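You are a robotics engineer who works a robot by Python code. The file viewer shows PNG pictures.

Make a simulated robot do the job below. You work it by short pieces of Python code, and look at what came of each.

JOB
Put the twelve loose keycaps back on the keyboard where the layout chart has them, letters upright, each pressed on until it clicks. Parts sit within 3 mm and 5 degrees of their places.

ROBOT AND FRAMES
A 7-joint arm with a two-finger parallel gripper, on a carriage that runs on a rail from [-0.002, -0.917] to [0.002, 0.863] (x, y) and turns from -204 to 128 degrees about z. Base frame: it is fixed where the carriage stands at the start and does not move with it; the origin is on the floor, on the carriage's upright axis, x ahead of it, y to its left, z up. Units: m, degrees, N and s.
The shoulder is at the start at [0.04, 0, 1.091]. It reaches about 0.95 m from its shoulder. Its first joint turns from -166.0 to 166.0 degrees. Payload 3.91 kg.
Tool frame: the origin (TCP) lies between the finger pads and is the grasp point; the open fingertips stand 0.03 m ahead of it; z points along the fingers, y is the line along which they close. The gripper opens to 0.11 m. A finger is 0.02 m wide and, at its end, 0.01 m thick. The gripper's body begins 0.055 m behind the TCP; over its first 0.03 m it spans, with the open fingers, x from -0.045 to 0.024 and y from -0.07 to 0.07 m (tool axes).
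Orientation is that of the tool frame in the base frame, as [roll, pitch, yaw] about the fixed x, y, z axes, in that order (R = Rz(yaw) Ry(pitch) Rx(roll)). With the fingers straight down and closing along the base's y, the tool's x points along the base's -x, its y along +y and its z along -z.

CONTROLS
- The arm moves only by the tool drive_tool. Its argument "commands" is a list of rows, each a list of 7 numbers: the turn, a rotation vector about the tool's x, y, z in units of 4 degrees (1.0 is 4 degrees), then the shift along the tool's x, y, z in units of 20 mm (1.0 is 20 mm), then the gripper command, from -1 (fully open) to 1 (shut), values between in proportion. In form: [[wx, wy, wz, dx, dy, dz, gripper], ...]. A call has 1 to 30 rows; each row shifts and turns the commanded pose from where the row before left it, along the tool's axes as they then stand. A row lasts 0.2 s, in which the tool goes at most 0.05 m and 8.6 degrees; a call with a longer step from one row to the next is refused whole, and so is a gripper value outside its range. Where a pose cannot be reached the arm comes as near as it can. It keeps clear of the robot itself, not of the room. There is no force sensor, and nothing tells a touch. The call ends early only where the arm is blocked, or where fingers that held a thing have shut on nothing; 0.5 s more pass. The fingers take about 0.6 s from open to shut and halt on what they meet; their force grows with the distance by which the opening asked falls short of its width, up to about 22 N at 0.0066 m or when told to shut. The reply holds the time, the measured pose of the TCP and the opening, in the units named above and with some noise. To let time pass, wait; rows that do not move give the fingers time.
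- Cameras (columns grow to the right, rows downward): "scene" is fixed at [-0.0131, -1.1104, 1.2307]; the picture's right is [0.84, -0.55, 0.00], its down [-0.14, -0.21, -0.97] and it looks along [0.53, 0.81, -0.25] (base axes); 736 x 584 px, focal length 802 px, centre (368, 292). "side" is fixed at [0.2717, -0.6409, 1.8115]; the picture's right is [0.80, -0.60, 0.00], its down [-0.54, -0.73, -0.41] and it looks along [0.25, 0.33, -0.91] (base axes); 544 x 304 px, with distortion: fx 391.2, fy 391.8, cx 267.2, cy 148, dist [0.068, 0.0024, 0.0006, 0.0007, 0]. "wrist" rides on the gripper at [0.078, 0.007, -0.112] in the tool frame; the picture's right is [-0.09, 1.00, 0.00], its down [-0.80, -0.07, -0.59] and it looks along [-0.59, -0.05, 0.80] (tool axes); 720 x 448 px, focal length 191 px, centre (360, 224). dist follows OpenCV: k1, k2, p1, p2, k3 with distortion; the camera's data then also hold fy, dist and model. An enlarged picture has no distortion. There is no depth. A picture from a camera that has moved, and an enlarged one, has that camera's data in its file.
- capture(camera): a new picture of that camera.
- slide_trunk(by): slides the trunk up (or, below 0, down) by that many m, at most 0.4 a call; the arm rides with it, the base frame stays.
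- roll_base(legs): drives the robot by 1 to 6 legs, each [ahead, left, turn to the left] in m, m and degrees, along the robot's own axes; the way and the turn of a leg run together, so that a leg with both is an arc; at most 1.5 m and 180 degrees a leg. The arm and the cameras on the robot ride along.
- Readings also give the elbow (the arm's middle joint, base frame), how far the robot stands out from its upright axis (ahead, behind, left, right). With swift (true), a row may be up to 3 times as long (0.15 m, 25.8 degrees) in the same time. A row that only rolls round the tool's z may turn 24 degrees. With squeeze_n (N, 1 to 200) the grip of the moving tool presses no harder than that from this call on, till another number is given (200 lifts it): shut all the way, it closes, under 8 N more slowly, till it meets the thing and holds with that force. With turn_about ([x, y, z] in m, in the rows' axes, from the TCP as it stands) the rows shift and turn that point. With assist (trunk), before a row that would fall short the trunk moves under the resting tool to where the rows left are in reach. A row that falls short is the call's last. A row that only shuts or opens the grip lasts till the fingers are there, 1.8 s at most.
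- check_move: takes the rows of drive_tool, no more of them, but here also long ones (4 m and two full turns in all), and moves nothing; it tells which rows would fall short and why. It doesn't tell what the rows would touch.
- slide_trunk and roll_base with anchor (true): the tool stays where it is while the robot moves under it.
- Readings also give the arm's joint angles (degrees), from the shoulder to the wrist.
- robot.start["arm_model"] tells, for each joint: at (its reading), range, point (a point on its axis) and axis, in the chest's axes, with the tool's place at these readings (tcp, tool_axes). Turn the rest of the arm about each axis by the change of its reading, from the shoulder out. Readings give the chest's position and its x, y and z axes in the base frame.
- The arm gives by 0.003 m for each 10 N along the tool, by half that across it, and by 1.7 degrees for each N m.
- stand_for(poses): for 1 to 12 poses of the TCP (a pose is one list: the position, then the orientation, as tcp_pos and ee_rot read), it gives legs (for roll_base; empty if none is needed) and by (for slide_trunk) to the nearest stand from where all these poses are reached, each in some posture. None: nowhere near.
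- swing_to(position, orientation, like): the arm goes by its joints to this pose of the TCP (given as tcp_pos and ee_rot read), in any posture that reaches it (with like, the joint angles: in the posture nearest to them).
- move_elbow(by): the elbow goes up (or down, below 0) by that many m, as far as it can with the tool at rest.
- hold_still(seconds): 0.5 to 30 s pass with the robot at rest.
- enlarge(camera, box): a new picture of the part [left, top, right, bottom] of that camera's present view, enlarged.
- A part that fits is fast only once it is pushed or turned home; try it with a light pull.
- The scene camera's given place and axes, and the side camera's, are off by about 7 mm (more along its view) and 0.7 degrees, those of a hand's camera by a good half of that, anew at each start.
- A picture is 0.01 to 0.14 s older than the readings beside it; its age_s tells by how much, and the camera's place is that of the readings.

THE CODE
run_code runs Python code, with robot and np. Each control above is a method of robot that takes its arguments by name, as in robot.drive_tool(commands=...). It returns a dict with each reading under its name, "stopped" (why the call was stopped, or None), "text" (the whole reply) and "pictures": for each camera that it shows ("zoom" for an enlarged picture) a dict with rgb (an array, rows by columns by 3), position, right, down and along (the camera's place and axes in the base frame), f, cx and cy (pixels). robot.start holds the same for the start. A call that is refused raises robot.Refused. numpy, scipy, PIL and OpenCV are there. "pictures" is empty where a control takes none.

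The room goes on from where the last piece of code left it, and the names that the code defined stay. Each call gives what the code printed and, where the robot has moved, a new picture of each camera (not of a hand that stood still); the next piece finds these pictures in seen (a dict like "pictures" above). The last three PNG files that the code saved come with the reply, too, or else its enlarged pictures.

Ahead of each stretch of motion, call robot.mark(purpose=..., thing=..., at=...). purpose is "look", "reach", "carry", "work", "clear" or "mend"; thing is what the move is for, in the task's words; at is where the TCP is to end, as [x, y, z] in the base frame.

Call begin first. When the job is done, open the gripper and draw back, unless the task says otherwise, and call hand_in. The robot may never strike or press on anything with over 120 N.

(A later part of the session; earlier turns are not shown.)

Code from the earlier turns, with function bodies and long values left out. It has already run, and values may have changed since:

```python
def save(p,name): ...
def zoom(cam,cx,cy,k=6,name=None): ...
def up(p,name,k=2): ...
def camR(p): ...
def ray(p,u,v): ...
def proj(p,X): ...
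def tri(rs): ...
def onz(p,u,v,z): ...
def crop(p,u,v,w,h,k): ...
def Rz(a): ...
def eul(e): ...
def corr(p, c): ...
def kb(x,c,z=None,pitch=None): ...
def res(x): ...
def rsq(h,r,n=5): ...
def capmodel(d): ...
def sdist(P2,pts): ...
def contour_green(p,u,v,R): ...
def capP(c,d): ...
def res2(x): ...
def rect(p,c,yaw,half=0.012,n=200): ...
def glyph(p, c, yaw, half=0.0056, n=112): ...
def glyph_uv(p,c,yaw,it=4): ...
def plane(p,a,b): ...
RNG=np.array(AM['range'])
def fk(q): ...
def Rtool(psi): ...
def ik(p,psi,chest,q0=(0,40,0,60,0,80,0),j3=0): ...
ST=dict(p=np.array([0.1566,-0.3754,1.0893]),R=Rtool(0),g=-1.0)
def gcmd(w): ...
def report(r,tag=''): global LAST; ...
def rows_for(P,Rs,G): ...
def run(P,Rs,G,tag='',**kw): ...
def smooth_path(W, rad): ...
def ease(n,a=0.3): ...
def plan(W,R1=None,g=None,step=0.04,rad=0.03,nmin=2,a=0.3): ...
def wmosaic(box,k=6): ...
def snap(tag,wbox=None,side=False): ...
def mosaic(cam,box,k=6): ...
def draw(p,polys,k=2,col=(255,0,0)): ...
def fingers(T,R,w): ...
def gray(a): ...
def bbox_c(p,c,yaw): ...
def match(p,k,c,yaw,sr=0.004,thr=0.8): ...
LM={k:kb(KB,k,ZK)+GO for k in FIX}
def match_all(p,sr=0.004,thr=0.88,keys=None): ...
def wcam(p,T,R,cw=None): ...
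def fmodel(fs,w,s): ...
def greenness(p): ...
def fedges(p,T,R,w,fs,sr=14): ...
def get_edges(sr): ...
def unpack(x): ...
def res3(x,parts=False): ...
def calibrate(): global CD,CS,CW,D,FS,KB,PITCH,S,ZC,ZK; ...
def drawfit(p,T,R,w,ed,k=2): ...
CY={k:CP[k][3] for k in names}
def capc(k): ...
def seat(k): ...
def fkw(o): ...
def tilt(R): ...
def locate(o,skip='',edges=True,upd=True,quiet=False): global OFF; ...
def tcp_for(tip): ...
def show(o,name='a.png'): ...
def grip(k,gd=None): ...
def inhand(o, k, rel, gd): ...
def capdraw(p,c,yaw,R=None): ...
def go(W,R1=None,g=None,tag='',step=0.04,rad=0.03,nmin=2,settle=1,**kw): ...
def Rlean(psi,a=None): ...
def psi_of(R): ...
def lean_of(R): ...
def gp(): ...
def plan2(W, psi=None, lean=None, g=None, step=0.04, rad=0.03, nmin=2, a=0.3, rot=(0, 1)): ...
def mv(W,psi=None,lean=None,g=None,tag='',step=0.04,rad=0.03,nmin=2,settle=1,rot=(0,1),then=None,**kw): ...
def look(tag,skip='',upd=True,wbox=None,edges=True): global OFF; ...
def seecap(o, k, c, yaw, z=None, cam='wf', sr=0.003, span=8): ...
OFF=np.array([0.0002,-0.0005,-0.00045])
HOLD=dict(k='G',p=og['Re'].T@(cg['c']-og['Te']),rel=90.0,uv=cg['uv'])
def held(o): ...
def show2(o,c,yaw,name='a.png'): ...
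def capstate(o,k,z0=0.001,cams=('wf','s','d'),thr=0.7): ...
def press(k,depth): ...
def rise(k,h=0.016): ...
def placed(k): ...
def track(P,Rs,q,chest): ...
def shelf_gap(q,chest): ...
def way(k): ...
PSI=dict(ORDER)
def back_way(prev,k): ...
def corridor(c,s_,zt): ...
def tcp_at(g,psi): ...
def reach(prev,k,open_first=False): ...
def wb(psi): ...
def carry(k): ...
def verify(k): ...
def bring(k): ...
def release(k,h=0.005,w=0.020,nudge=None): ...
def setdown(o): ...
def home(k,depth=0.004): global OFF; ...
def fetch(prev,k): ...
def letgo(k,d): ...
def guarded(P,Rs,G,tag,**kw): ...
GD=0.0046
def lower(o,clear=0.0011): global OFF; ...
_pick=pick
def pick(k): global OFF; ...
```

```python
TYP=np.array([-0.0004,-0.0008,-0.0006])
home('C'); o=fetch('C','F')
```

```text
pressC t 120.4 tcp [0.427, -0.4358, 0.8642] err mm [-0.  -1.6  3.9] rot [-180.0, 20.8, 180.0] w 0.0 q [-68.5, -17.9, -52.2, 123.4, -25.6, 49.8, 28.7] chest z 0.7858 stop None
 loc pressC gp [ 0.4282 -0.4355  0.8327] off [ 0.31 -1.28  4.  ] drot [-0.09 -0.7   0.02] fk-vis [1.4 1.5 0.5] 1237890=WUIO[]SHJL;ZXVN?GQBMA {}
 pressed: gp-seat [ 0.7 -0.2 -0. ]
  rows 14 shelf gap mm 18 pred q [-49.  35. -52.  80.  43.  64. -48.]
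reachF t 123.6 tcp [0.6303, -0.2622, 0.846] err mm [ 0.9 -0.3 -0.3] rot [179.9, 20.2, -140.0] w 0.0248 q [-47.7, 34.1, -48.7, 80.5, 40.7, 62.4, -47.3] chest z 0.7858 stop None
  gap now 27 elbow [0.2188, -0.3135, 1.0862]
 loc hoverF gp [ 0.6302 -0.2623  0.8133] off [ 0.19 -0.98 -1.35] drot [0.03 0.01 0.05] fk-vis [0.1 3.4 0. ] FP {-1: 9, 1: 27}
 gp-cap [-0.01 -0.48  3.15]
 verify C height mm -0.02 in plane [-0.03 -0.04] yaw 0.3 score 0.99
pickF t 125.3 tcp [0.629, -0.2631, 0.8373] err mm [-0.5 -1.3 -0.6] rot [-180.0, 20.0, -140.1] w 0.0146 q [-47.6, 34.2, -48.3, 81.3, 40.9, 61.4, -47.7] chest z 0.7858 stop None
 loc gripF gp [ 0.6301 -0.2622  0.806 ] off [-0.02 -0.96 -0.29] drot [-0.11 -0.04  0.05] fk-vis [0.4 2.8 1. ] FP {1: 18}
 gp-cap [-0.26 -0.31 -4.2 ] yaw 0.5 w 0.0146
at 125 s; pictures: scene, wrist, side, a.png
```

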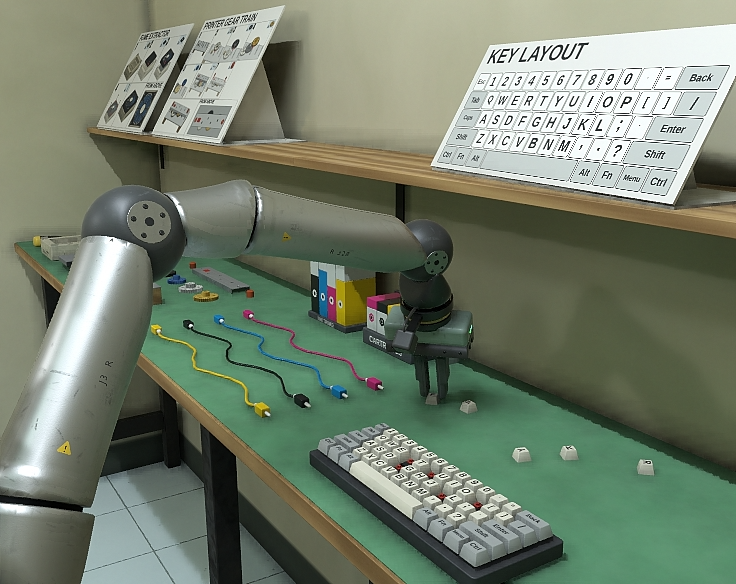

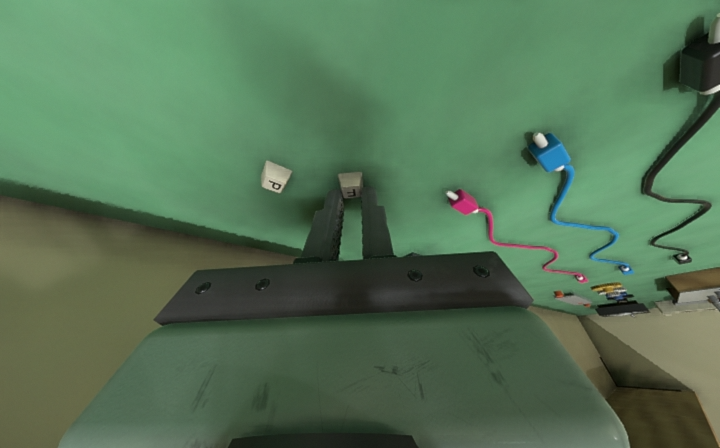

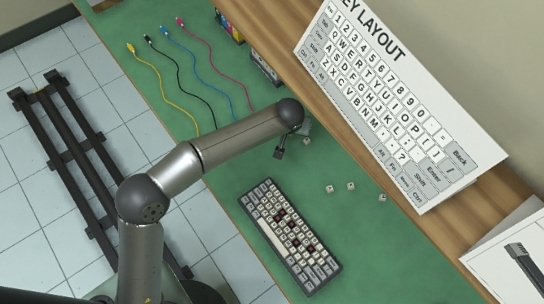

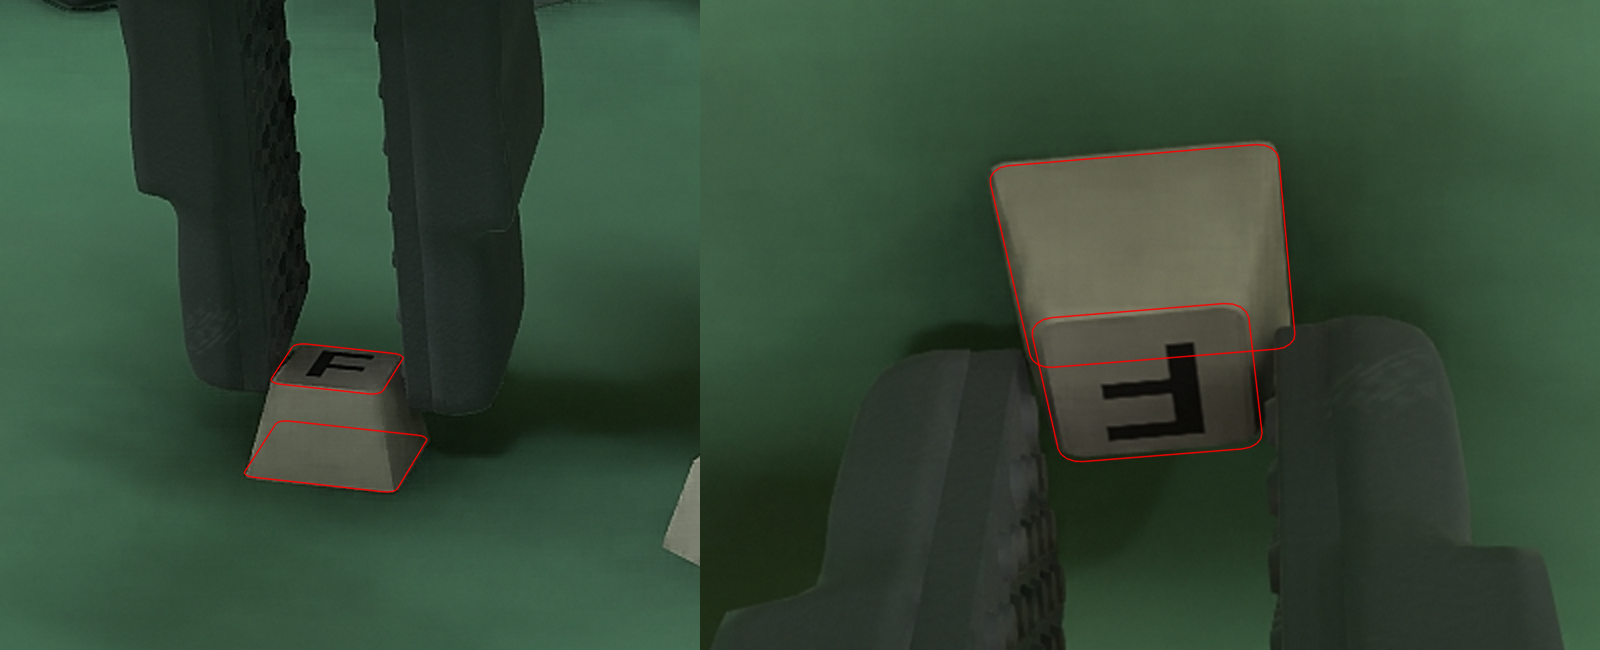

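```python
o=bring('F')
```

```text
rows 17 shelf gap mm 19 pred q [-73. -16. -59. 120. -24.  51.  25.]
carryF t 128.9 tcp [0.4468, -0.4461, 0.8718] err mm [ 1.3 -1.9 -1.2] rot [180.0, 19.7, -179.9] w 0.0146 q [-73.0, -15.8, -59.1, 119.5, -22.8, 51.1, 24.1] chest z 0.7869 stop None
  gap now 171 elbow [0.046, -0.5551, 1.1627]
 loc overSeatF gp [ 0.4461 -0.4456  0.8397] off [-0.29 -1.38 -1.63] drot [-0.08  0.22  0.02] fk-vis [0.4 2.4 0.9] 1235890=WUIO[]SDHJL;ZXVN?YGQBEMAC {}
 held F drift px [-0.6 -1.1] pred-seat [ 0.   -0.66 11.25] seen-seat [-0.21 -0.71 11.25] yaw 0.6 score 0.96
lowerF t 129.8 tcp [0.4465, -0.4452, 0.8661] err mm [ 0.9 -1.4 -0.9] rot [180.0, 19.7, -179.8] w 0.0146 q [-73.1, -15.2, -59.7, 120.1, -22.5, 49.9, 23.8] chest z 0.7869 stop None
 loc lowF gp [ 0.4466 -0.4447  0.8341] off [ 0.14 -0.92 -1.3 ] drot [-0.08  0.2   0.05] fk-vis [0.9 1.6 1. ] 1235890=WUIO[]SDHJL;ZXVN?YQBEMAC {}
 held F drift px [-0.6 -1.1] pred-seat [0.48 0.17 5.63] seen-seat [0.27 0.12 5.63] yaw 0.5 score 0.96
releaseF t 130.8 tcp [0.4457, -0.4447, 0.87] err mm [ 0.2 -0.8 -0.6] rot [-179.7, 20.3, -179.7] w 0.0195 q [-72.5, -15.6, -58.6, 120.0, -23.2, 50.3, 24.4] chest z 0.7869 stop None
 loc relF gp [ 0.4466 -0.445   0.8377] off [ 0.27 -1.06 -1.28] drot [-0.36 -0.2   0.06] fk-vis [0.3 2.2 0.9] 125890=WUIO[]SDHJL;ZXVN?YGQBMAC {}
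 cap F not matched
 cap F from seat mm [ 0.11 -0.1   1.19] miss [0.01 0.01] {'wf': (0.4, 0.98), 's': (0.4, 0.97)}
at 131 s; pictures: scene, wrist, side, b.png, a.png
```

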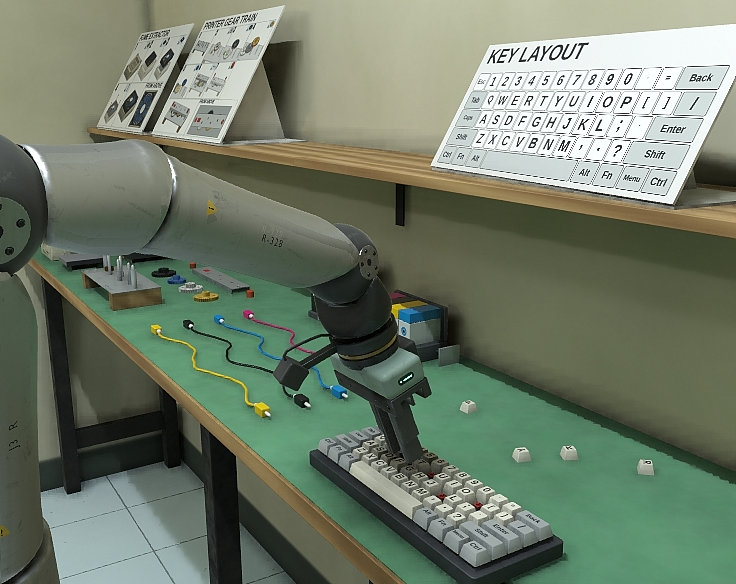

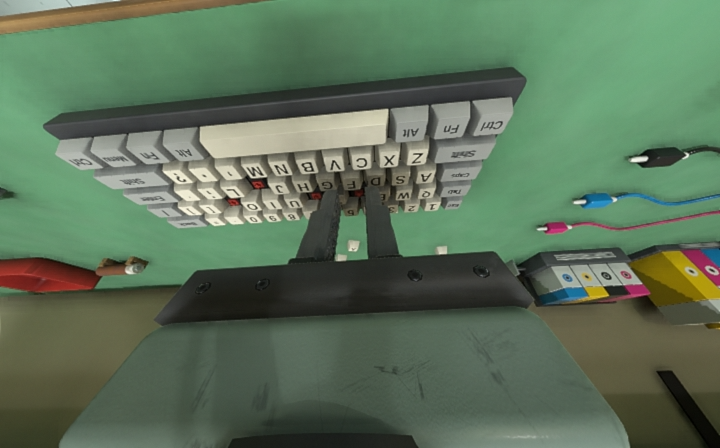

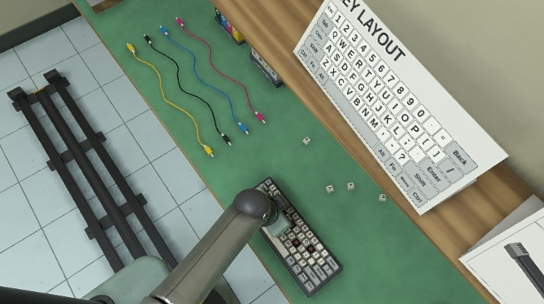

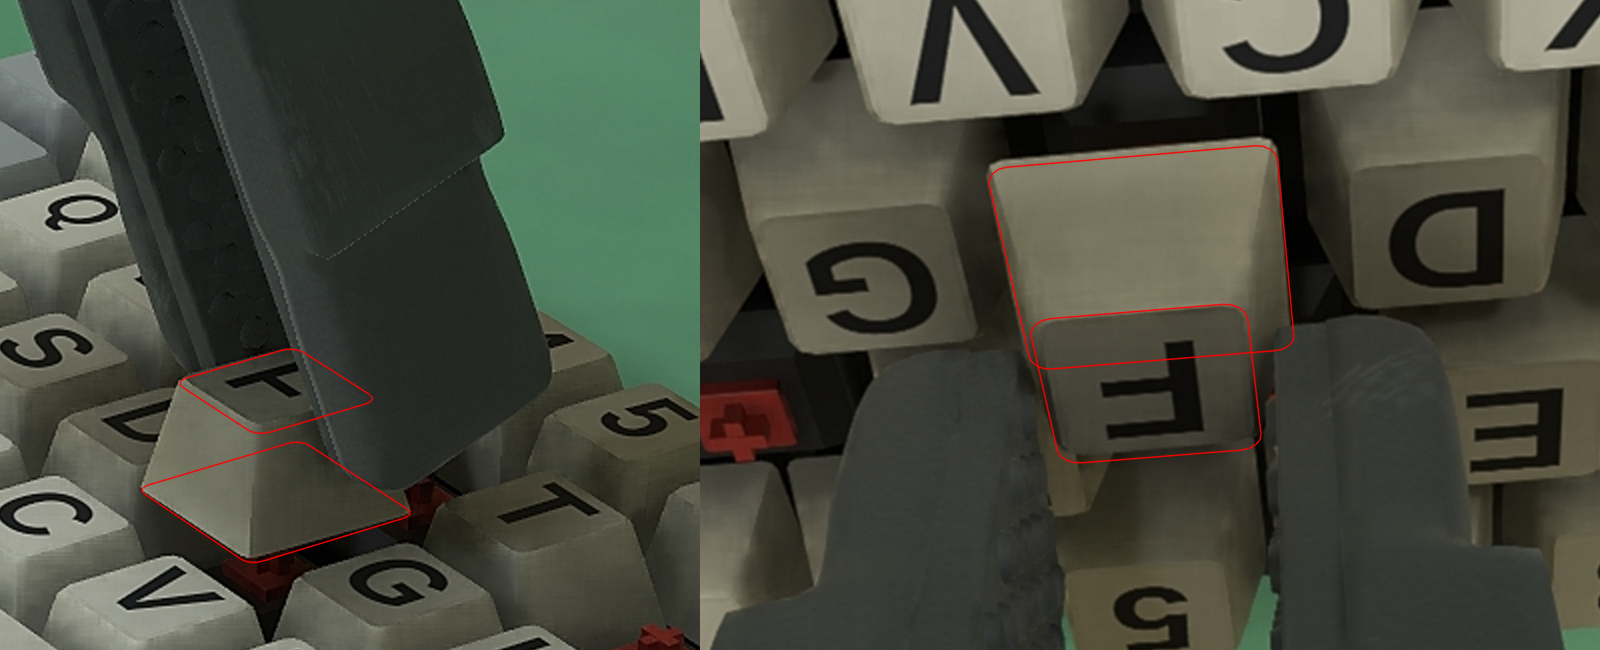

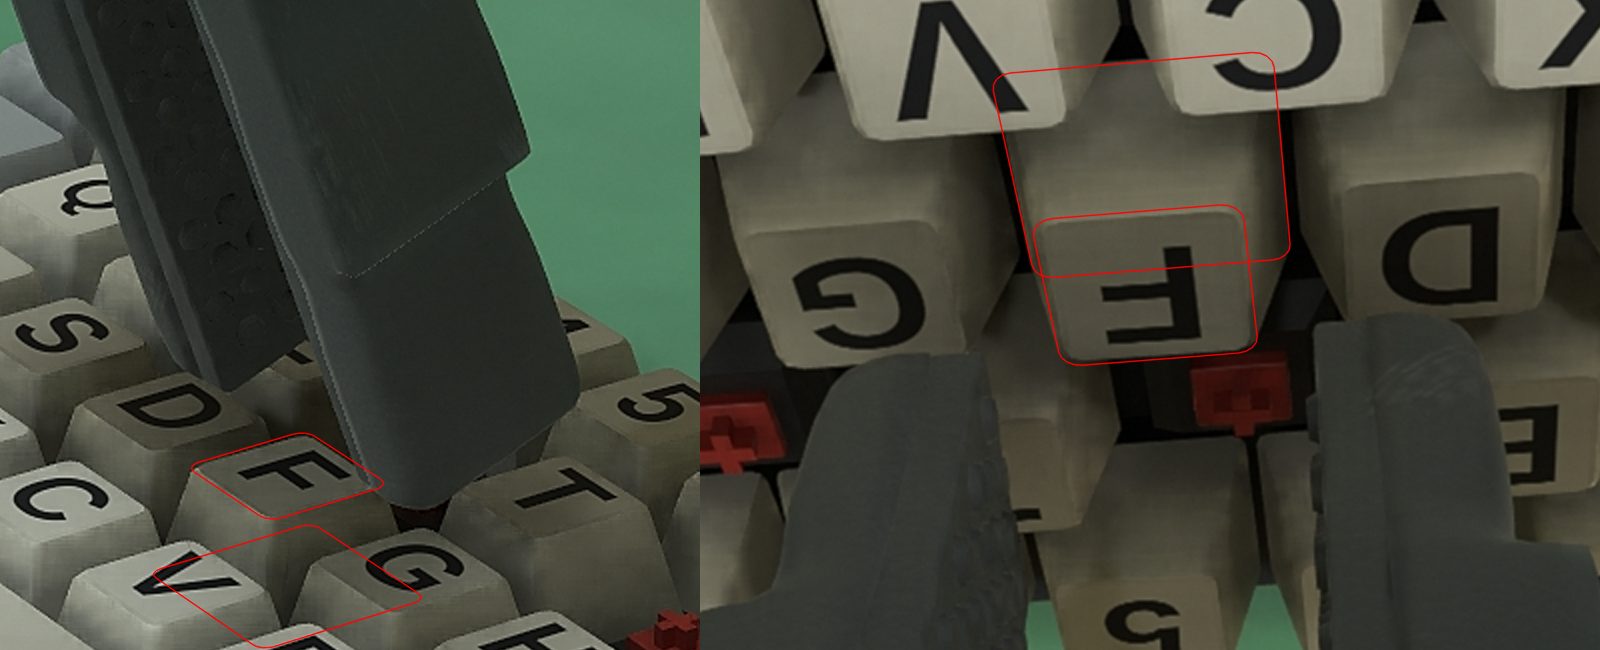

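```python
def carry(k):
    LM.pop(k,None); psi=PSI[k]; s_=seat(k)
    robot.mark(purpose='carry',thing='keycap '+k,at=tcp_at(s_+[0,0,0.0008],psi))
    P,Rs,G=plan2(corridor(gp(),s_,0.853)+[s_+[0,0,0.008]],psi,step=0.026,rad=0.02,rot=(0.03,0.98),a=0.18 if abs(psi-psi_of(ST['R']))>120 else 0.3)
    guarded(P+[P[-1]],Rs+[Rs[-1]],G+[G[-1]],'carry'+k)
    o=look('overSeat'+k,wbox=wb(psi),edges=False); o['held']=held(o); return o
home('F'); o=fetch('F','Y')
```

```text
pressF t 133.2 tcp [0.4464, -0.445, 0.8644] err mm [ 0.7 -1.1  4.1] rot [179.9, 20.1, -179.9] w 0.0 q [-72.7, -15.1, -59.4, 120.5, -22.5, 49.2, 23.8] chest z 0.787 stop None
 loc pressF gp [ 0.4466 -0.445   0.8327] off [-0.   -1.14  3.97] drot [ 0.02 -0.15  0.01] fk-vis [0.7 2.5 0.8] 1237890=WUIO[]SDHJL;ZXVN?GQBEMAC {}
 pressed: gp-seat [ 0.06 -0.21 -0.03]
  rows 15 shelf gap mm 17 pred q [-130.  -48. -102.   82.  -33.   73.  -47.]
reachY t 136.5 tcp [0.6128, -0.4621, 0.8464] err mm [ 0.9 -0.7  0.1] rot [180.0, 19.9, -109.1] w 0.0252 q [-130.2, -49.4, -100.5, 81.6, -33.9, 73.6, -46.4] chest z 0.7868 stop None
  gap now 25 elbow [0.2543, -0.666, 1.0279]
 loc hoverY gp [ 0.613  -0.4615  0.8137] off [ 0.81 -0.94 -0.99] drot [-0.    0.03 -0.1 ] fk-vis [0.1 3.5 1. ] 1YK {-1: 38, 1: 20}
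 gp-cap [ 0.61 -0.44  3.51]
 verify F height mm -0.08 in plane [ 0.02 -0.2 ] yaw 0.4 score 0.98
pickY t 138.7 tcp [0.6123, -0.4624, 0.8378] err mm [ 0.6 -1.1  0. ] rot [179.9, 19.9, -109.1] w 0.0146 q [-130.0, -49.8, -100.8, 82.5, -34.3, 72.6, -46.3] chest z 0.7868 stop None
 loc gripY gp [ 0.6127 -0.4616  0.8056] off [ 0.65 -1.15 -0.53] drot [ 0.01  0.01 -0.03] fk-vis [0.4 3.1 0.9] K {-1: 23, 1: 12}
 gp-cap [-0.28 -0.48 -4.55] yaw -0.4 w 0.0146
at 139 s; pictures: scene, wrist, side, a.png
```

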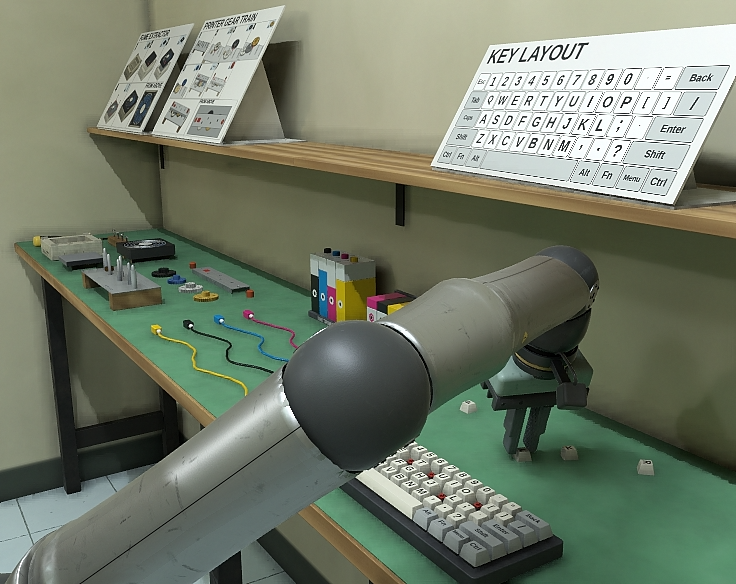

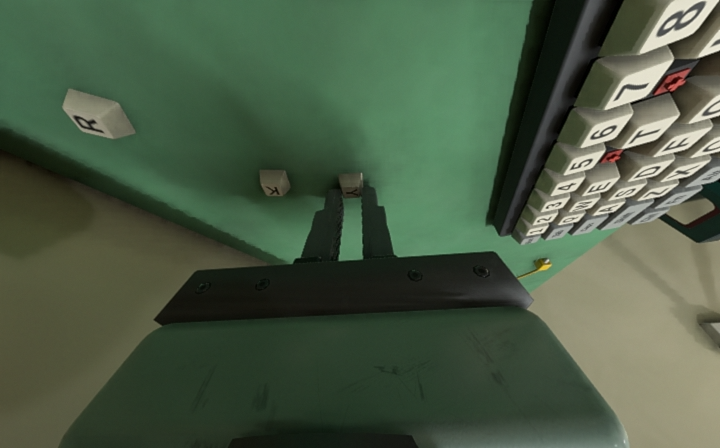

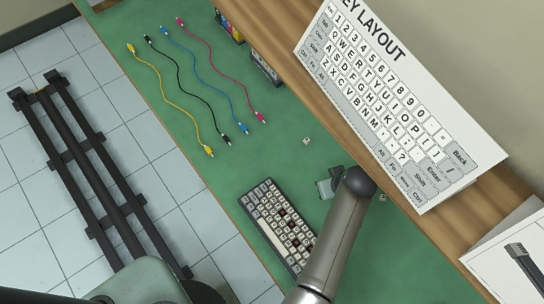

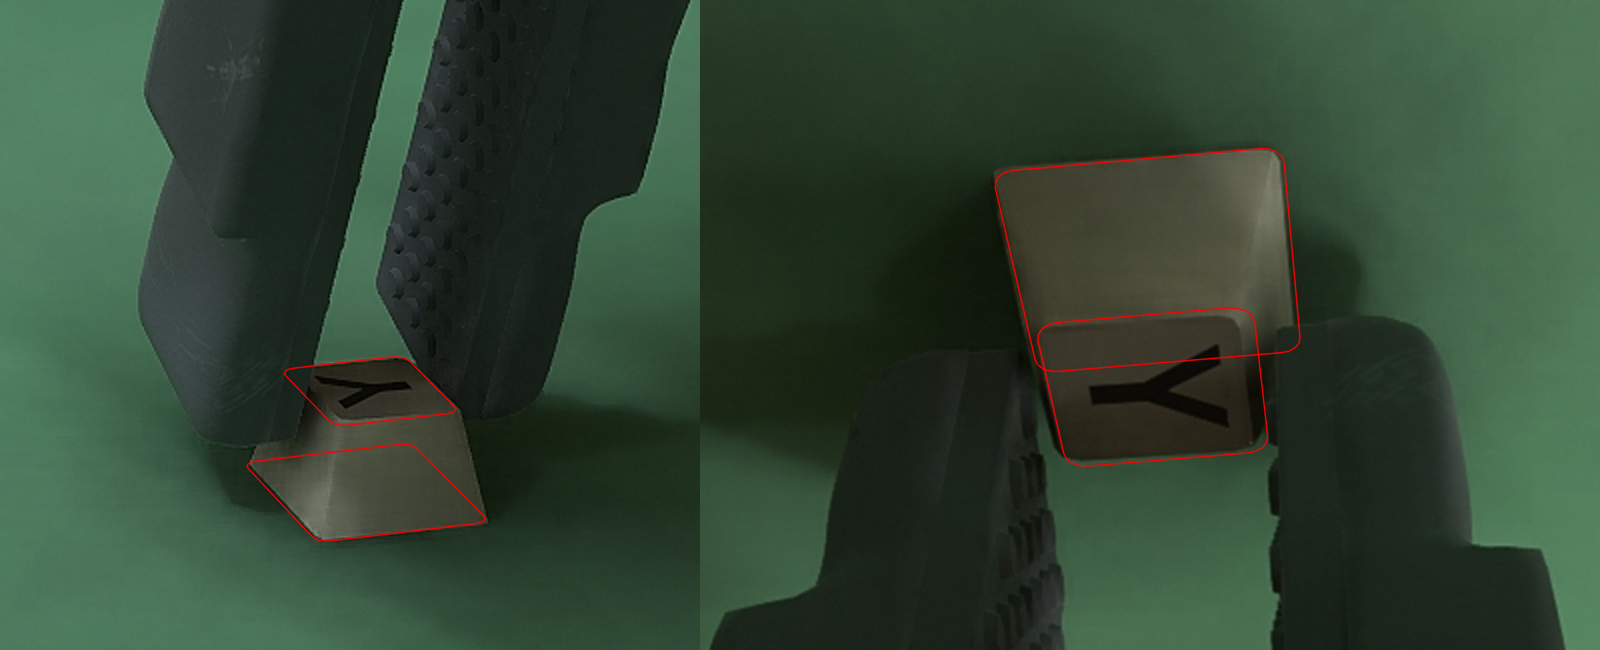

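```python
keep=dict(ST); q=np.array(LAST['joint angles']); ch=np.array(LAST['chest position'])
def simstep(W,psi,st,tag,**kw):
    global q
    P,Rs,G=plan2(W,psi,step=st,rad=0.02,**kw); Q=track(P,Rs,q,ch); dq=np.abs(np.diff(np.r_[[q],Q],axis=0)).max(); q=Q[-1]; ST.update(p=P[-1],R=Rs[-1])
    print(tag,len(P),'gap',round(min(shelf_gap(x,ch) for x in Q)*1000),'margin',round(float(np.minimum(Q-RNG[:,0],RNG[:,1]-Q).min())),'dq',round(dq),np.round(q),np.round(fk(q)[2][3]+ch,2))
for k in 'YKRP':
    if k!='Y':
        simstep(corridor(capc(k),gp(),0.848)[::-1]+[capc(k)-[0,0,GD]],CY[k]+PSI[k],0.034,'reach'+k)
    simstep(corridor(gp(),seat(k),0.853)+[seat(k)],PSI[k],0.026,'carry'+k,a=0.18 if k=='Y' else 0.3)
ST.update(keep)
```

```text
carryY 24 gap 20 margin 22 dq 9 [-139.  -11. -125.  105.  -30.   75.  114.] [ 0.13 -0.5   1.16]
reachK 11 gap 15 margin 19 dq 9 [-144.  -39. -120.   81.  -51.   67.   57.] [ 0.26 -0.59  1.07]
carryK 15 gap 13 margin 19 dq 6 [-129.   -6. -123.  109.  -27.   71.  105.] [ 0.1  -0.49  1.16]
reachR 13 gap 10 margin 14 dq 7 [-149.  -47. -126.   64.  -55.   76.   65.] [ 0.3  -0.59  1.03]
carryR 17 gap 10 margin 15 dq 8 [-94. -24. -72. 118. -37.  55.  37.] [ 0.08 -0.61  1.14]
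reachP 11 gap 17 margin 5 dq 13 [-158.  -41. -118.   80.  -50.   65.   44.] [ 0.3  -0.53  1.06]
carryP 19 gap 17 margin 5 dq 5 [-133.   -9. -130.  106.  -29.   71.  103.] [ 0.12 -0.51  1.16]
at 139 s; pictures: none, as the robot has not moved
```

```python
def corridor(c,s_,zt):
    at=lambda x,z: np.r_[c[:2]+(c[0]-x)/(c[0]-s_[0])*(s_[:2]-c[:2]),z]
    return [np.r_[c[:2],0.8165 if c[0]>0.64 else 0.822],at(0.563,0.823 if c[0]>0.64 else 0.826),at(0.523,zt),np.r_[s_[:2],zt+0.002]]
TYP=np.array([0.0,-0.0007,-0.0006])
o=bring('Y')
```

```text
rows 26 shelf gap mm 21 pred q [-140.  -10. -126.  105.  -29.   76.  112.]
carryY t 144.0 tcp [0.4653, -0.4788, 0.8731] err mm [ 0.2 -2.1  0.2] rot [179.9, 19.9, 90.3] w 0.0148 q [-134.0, -11.9, -118.9, 104.6, -30.5, 77.0, 113.6] chest z 0.7865 stop None
  gap now 86 elbow [0.1288, -0.5135, 1.1571]
 loc overSeatY gp [ 0.4651 -0.4785  0.8406] off [-0.06 -0.99 -0.61] drot [0.   0.02 0.36] fk-vis [0.4 1.4 0.9] 456TIDXVNGBECF {}
 held Y drift px [-0.9 -0.9] pred-seat [-0.47 -0.9  12.52] seen-seat [-0.56 -0.72 12.52] yaw 0.1 score 0.8
lowerY t 144.9 tcp [0.4647, -0.4772, 0.8665] err mm [-0.9 -1.3  0.3] rot [-179.9, 19.9, 90.4] w 0.0148 q [-134.3, -12.5, -118.8, 105.3, -31.1, 76.4, 114.4] chest z 0.7865 stop None
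 loc lowY gp [ 0.4651 -0.478   0.834 ] off [-0.46 -1.24 -0.56] drot [0.01 0.05 0.39] fk-vis [0.5 2.1 0.8] 3456TUIDXVNGBECF {}
 held Y drift px [-0.9 -0.9] pred-seat [-0.43 -0.39  5.89] seen-seat [-0.52 -0.21  5.89] yaw 0.2 score 0.8
releaseY t 145.9 tcp [0.4654, -0.4786, 0.8698] err mm [-0.5 -2.5 -0.1] rot [180.0, 19.9, 89.8] w 0.02 q [-134.2, -12.4, -118.7, 104.7, -30.9, 77.0, 114.6] chest z 0.7865 stop None
 loc relY gp [ 0.4655 -0.4778  0.8376] off [-0.38 -0.86 -0.61] drot [ 0.04  0.02 -0.11] fk-vis [0.6 1.8 1.4] 45TUIO[]D;XVNGBECF {}
 cap Y not matched
 cap Y from seat mm [-0.19  0.09  1.11] miss [0.02 0.02] {'wf': (0.2, 0.84), 'd': (0.4, 0.81)}
at 146 s; pictures: scene, wrist, side, b.png, a.png
```

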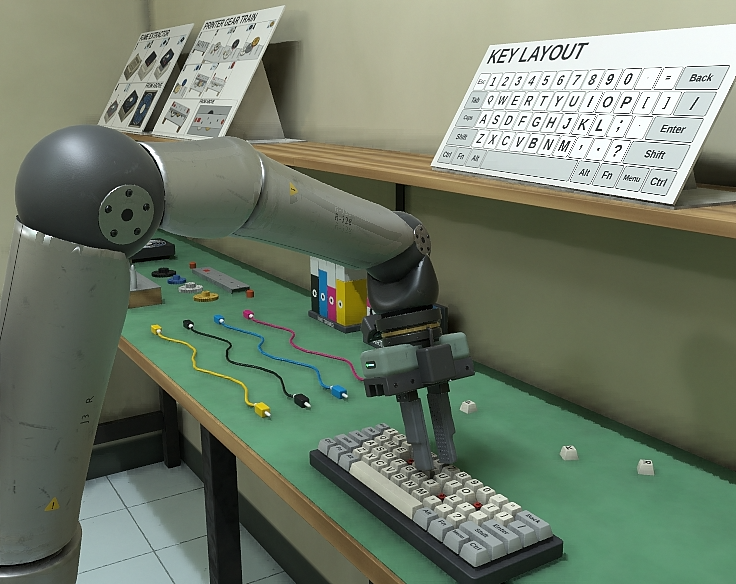

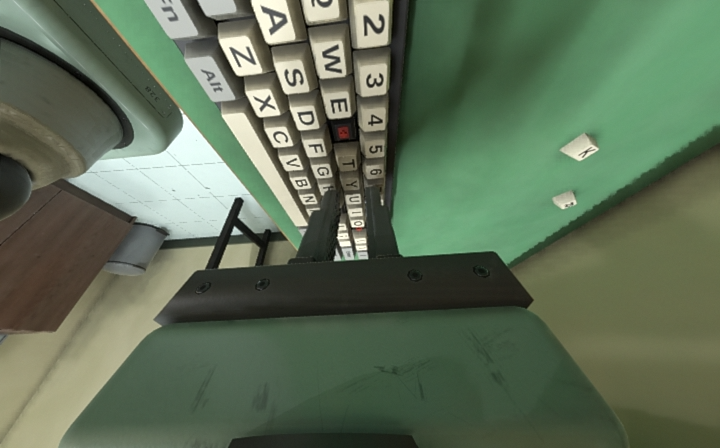

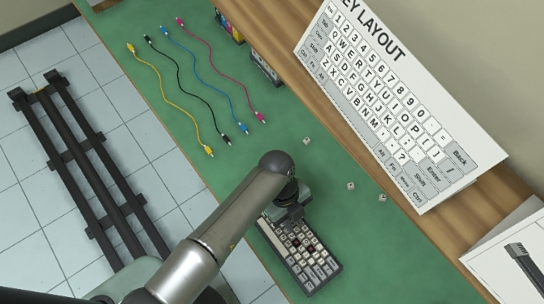

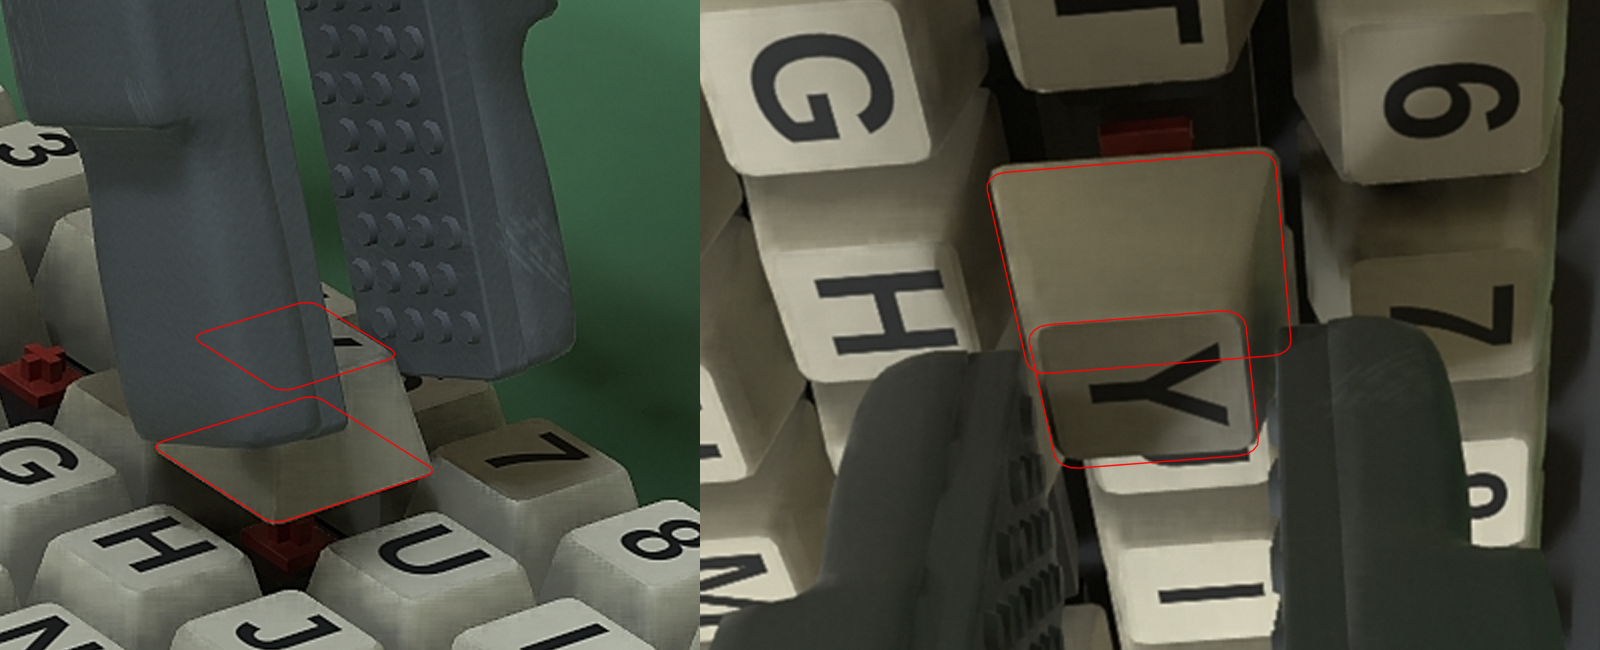

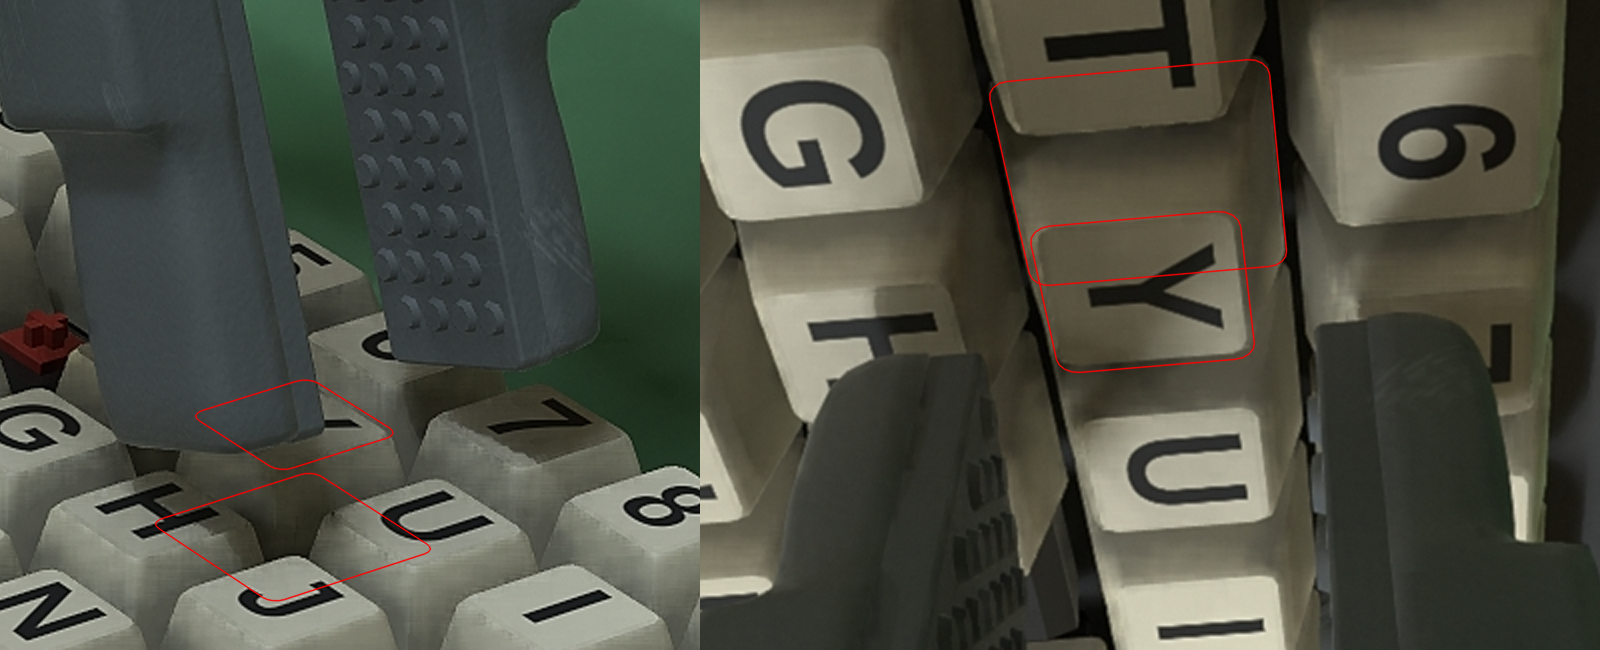

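```python
home('Y'); OFF[2]=-0.001; o=fetch('Y','K')
```

```text
pressY t 148.3 tcp [0.4652, -0.4786, 0.864] err mm [-0.4 -2.1  3.7] rot [179.8, 20.1, 89.7] w 0.0002 q [-134.4, -12.8, -118.6, 105.4, -31.6, 76.4, 115.5] chest z 0.7866 stop None
 loc pressY gp [ 0.4654 -0.4779  0.8326] off [-0.19 -0.55  3.94] drot [-0.16 -0.11 -0.19] fk-vis [0.5 2.3 0.9] 345689DHXVNGBEMCF {}
 pressed: gp-seat [-0.    0.24 -0.06]
  rows 13 shelf gap mm 20 pred q [-143.  -41. -115.   80.  -54.   70.   58.]
reachK t 151.3 tcp [0.6613, -0.4879, 0.8456] err mm [-0.5 -0.2 -1.2] rot [179.9, 19.8, 152.7] w 0.0248 q [-143.0, -40.8, -116.0, 80.0, -53.4, 70.1, 57.9] chest z 0.7872 stop None
  gap now 21 elbow [0.2684, -0.5974, 1.0624]
 loc hoverK gp [ 0.6623 -0.4883  0.8142] off [-0.2  -0.18 -0.96] drot [0.   0.02 0.05] fk-vis [0.5 3.4 1.3] K {-1: 10, 1: 19}
 gp-cap [-0.4   0.32  4.04]
 verify Y height mm -0.04 in plane [-0.05 -0.06] yaw 0.2 score 0.99
pickK t 152.9 tcp [0.6627, -0.4887, 0.8371] err mm [ 0.7 -0.9 -0.7] rot [-180.0, 19.9, 152.7] w 0.0146 q [-143.0, -41.3, -116.4, 80.7, -54.0, 69.3, 58.4] chest z 0.7872 stop None
 loc gripK gp [ 0.6638 -0.4889  0.8047] off [ 1.06 -0.71 -1.51] drot [-0.01  0.    0.03] fk-vis [0.  2.6 1.8] K {-1: 5, 1: 12}
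 gp-cap [ 1.04 -0.31 -5.55] yaw -0.5 w 0.0146
at 153 s; pictures: scene, wrist, side, a.png
```

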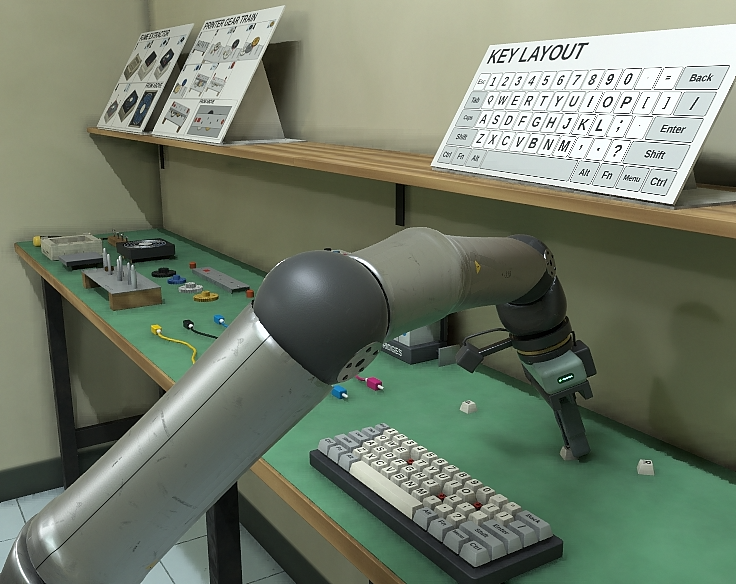

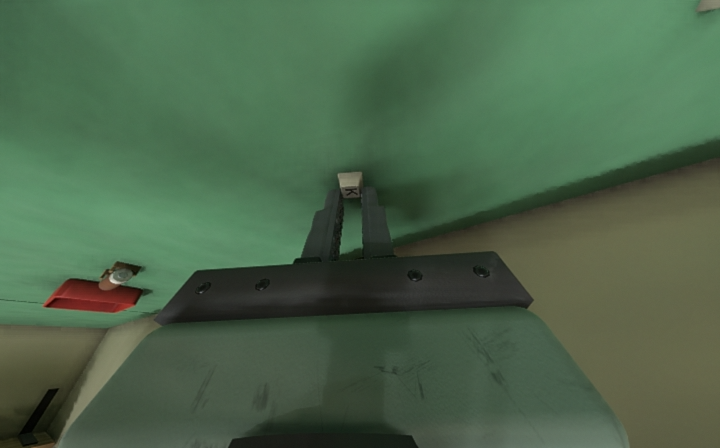

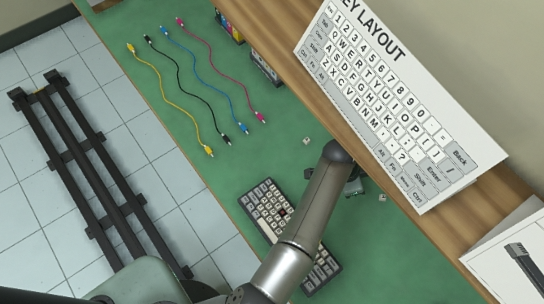

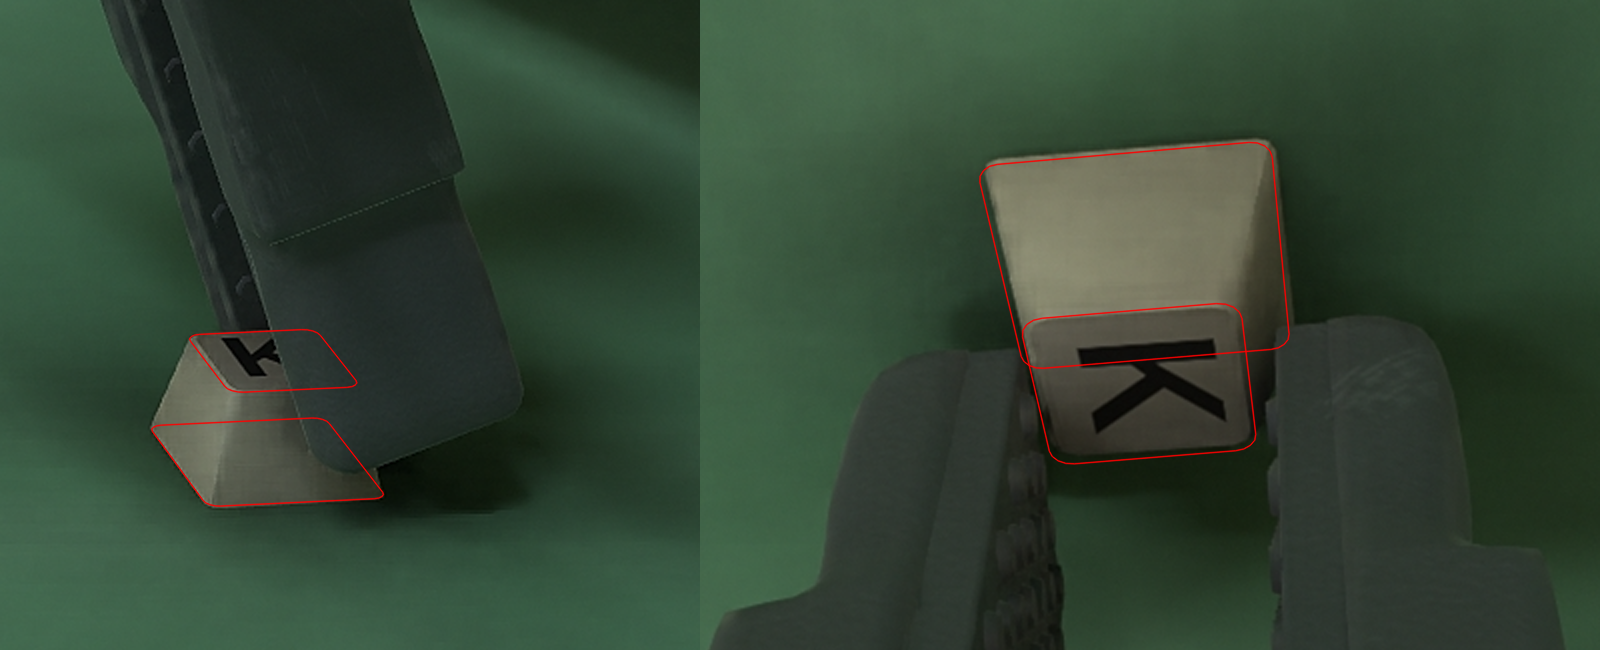

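```python
show(o,'b.png'); o=carry('K'); show2(o,o['Te']+o['Re']@HOLD['p'],0)
```

```text
rows 15 shelf gap mm 21 pred q [-124.   -7. -117.  109.  -27.   73.  106.]
carryK t 156.0 tcp [0.4462, -0.5216, 0.8732] err mm [-0.1 -1.9  0.3] rot [179.9, 19.9, 90.0] w 0.0148 q [-121.9, -7.1, -115.2, 108.4, -27.6, 72.9, 105.8] chest z 0.7868 stop None
  gap now 103 elbow [0.0999, -0.5014, 1.1601]
 loc overSeatK gp [ 0.4463 -0.5215  0.8408] off [ 0.02 -0.97 -0.43] drot [-0.01  0.03  0.02] fk-vis [0.9 1.4 1.1] 67890=TUIHJ;VNGBMY {}
 held K drift px [-0.6 -0.6] pred-seat [-0.19  0.5  13.68] seen-seat [-0.25  0.6  13.68] yaw 0.4 score 0.86
at 156 s; pictures: scene, wrist, side, b.png, a.png
```

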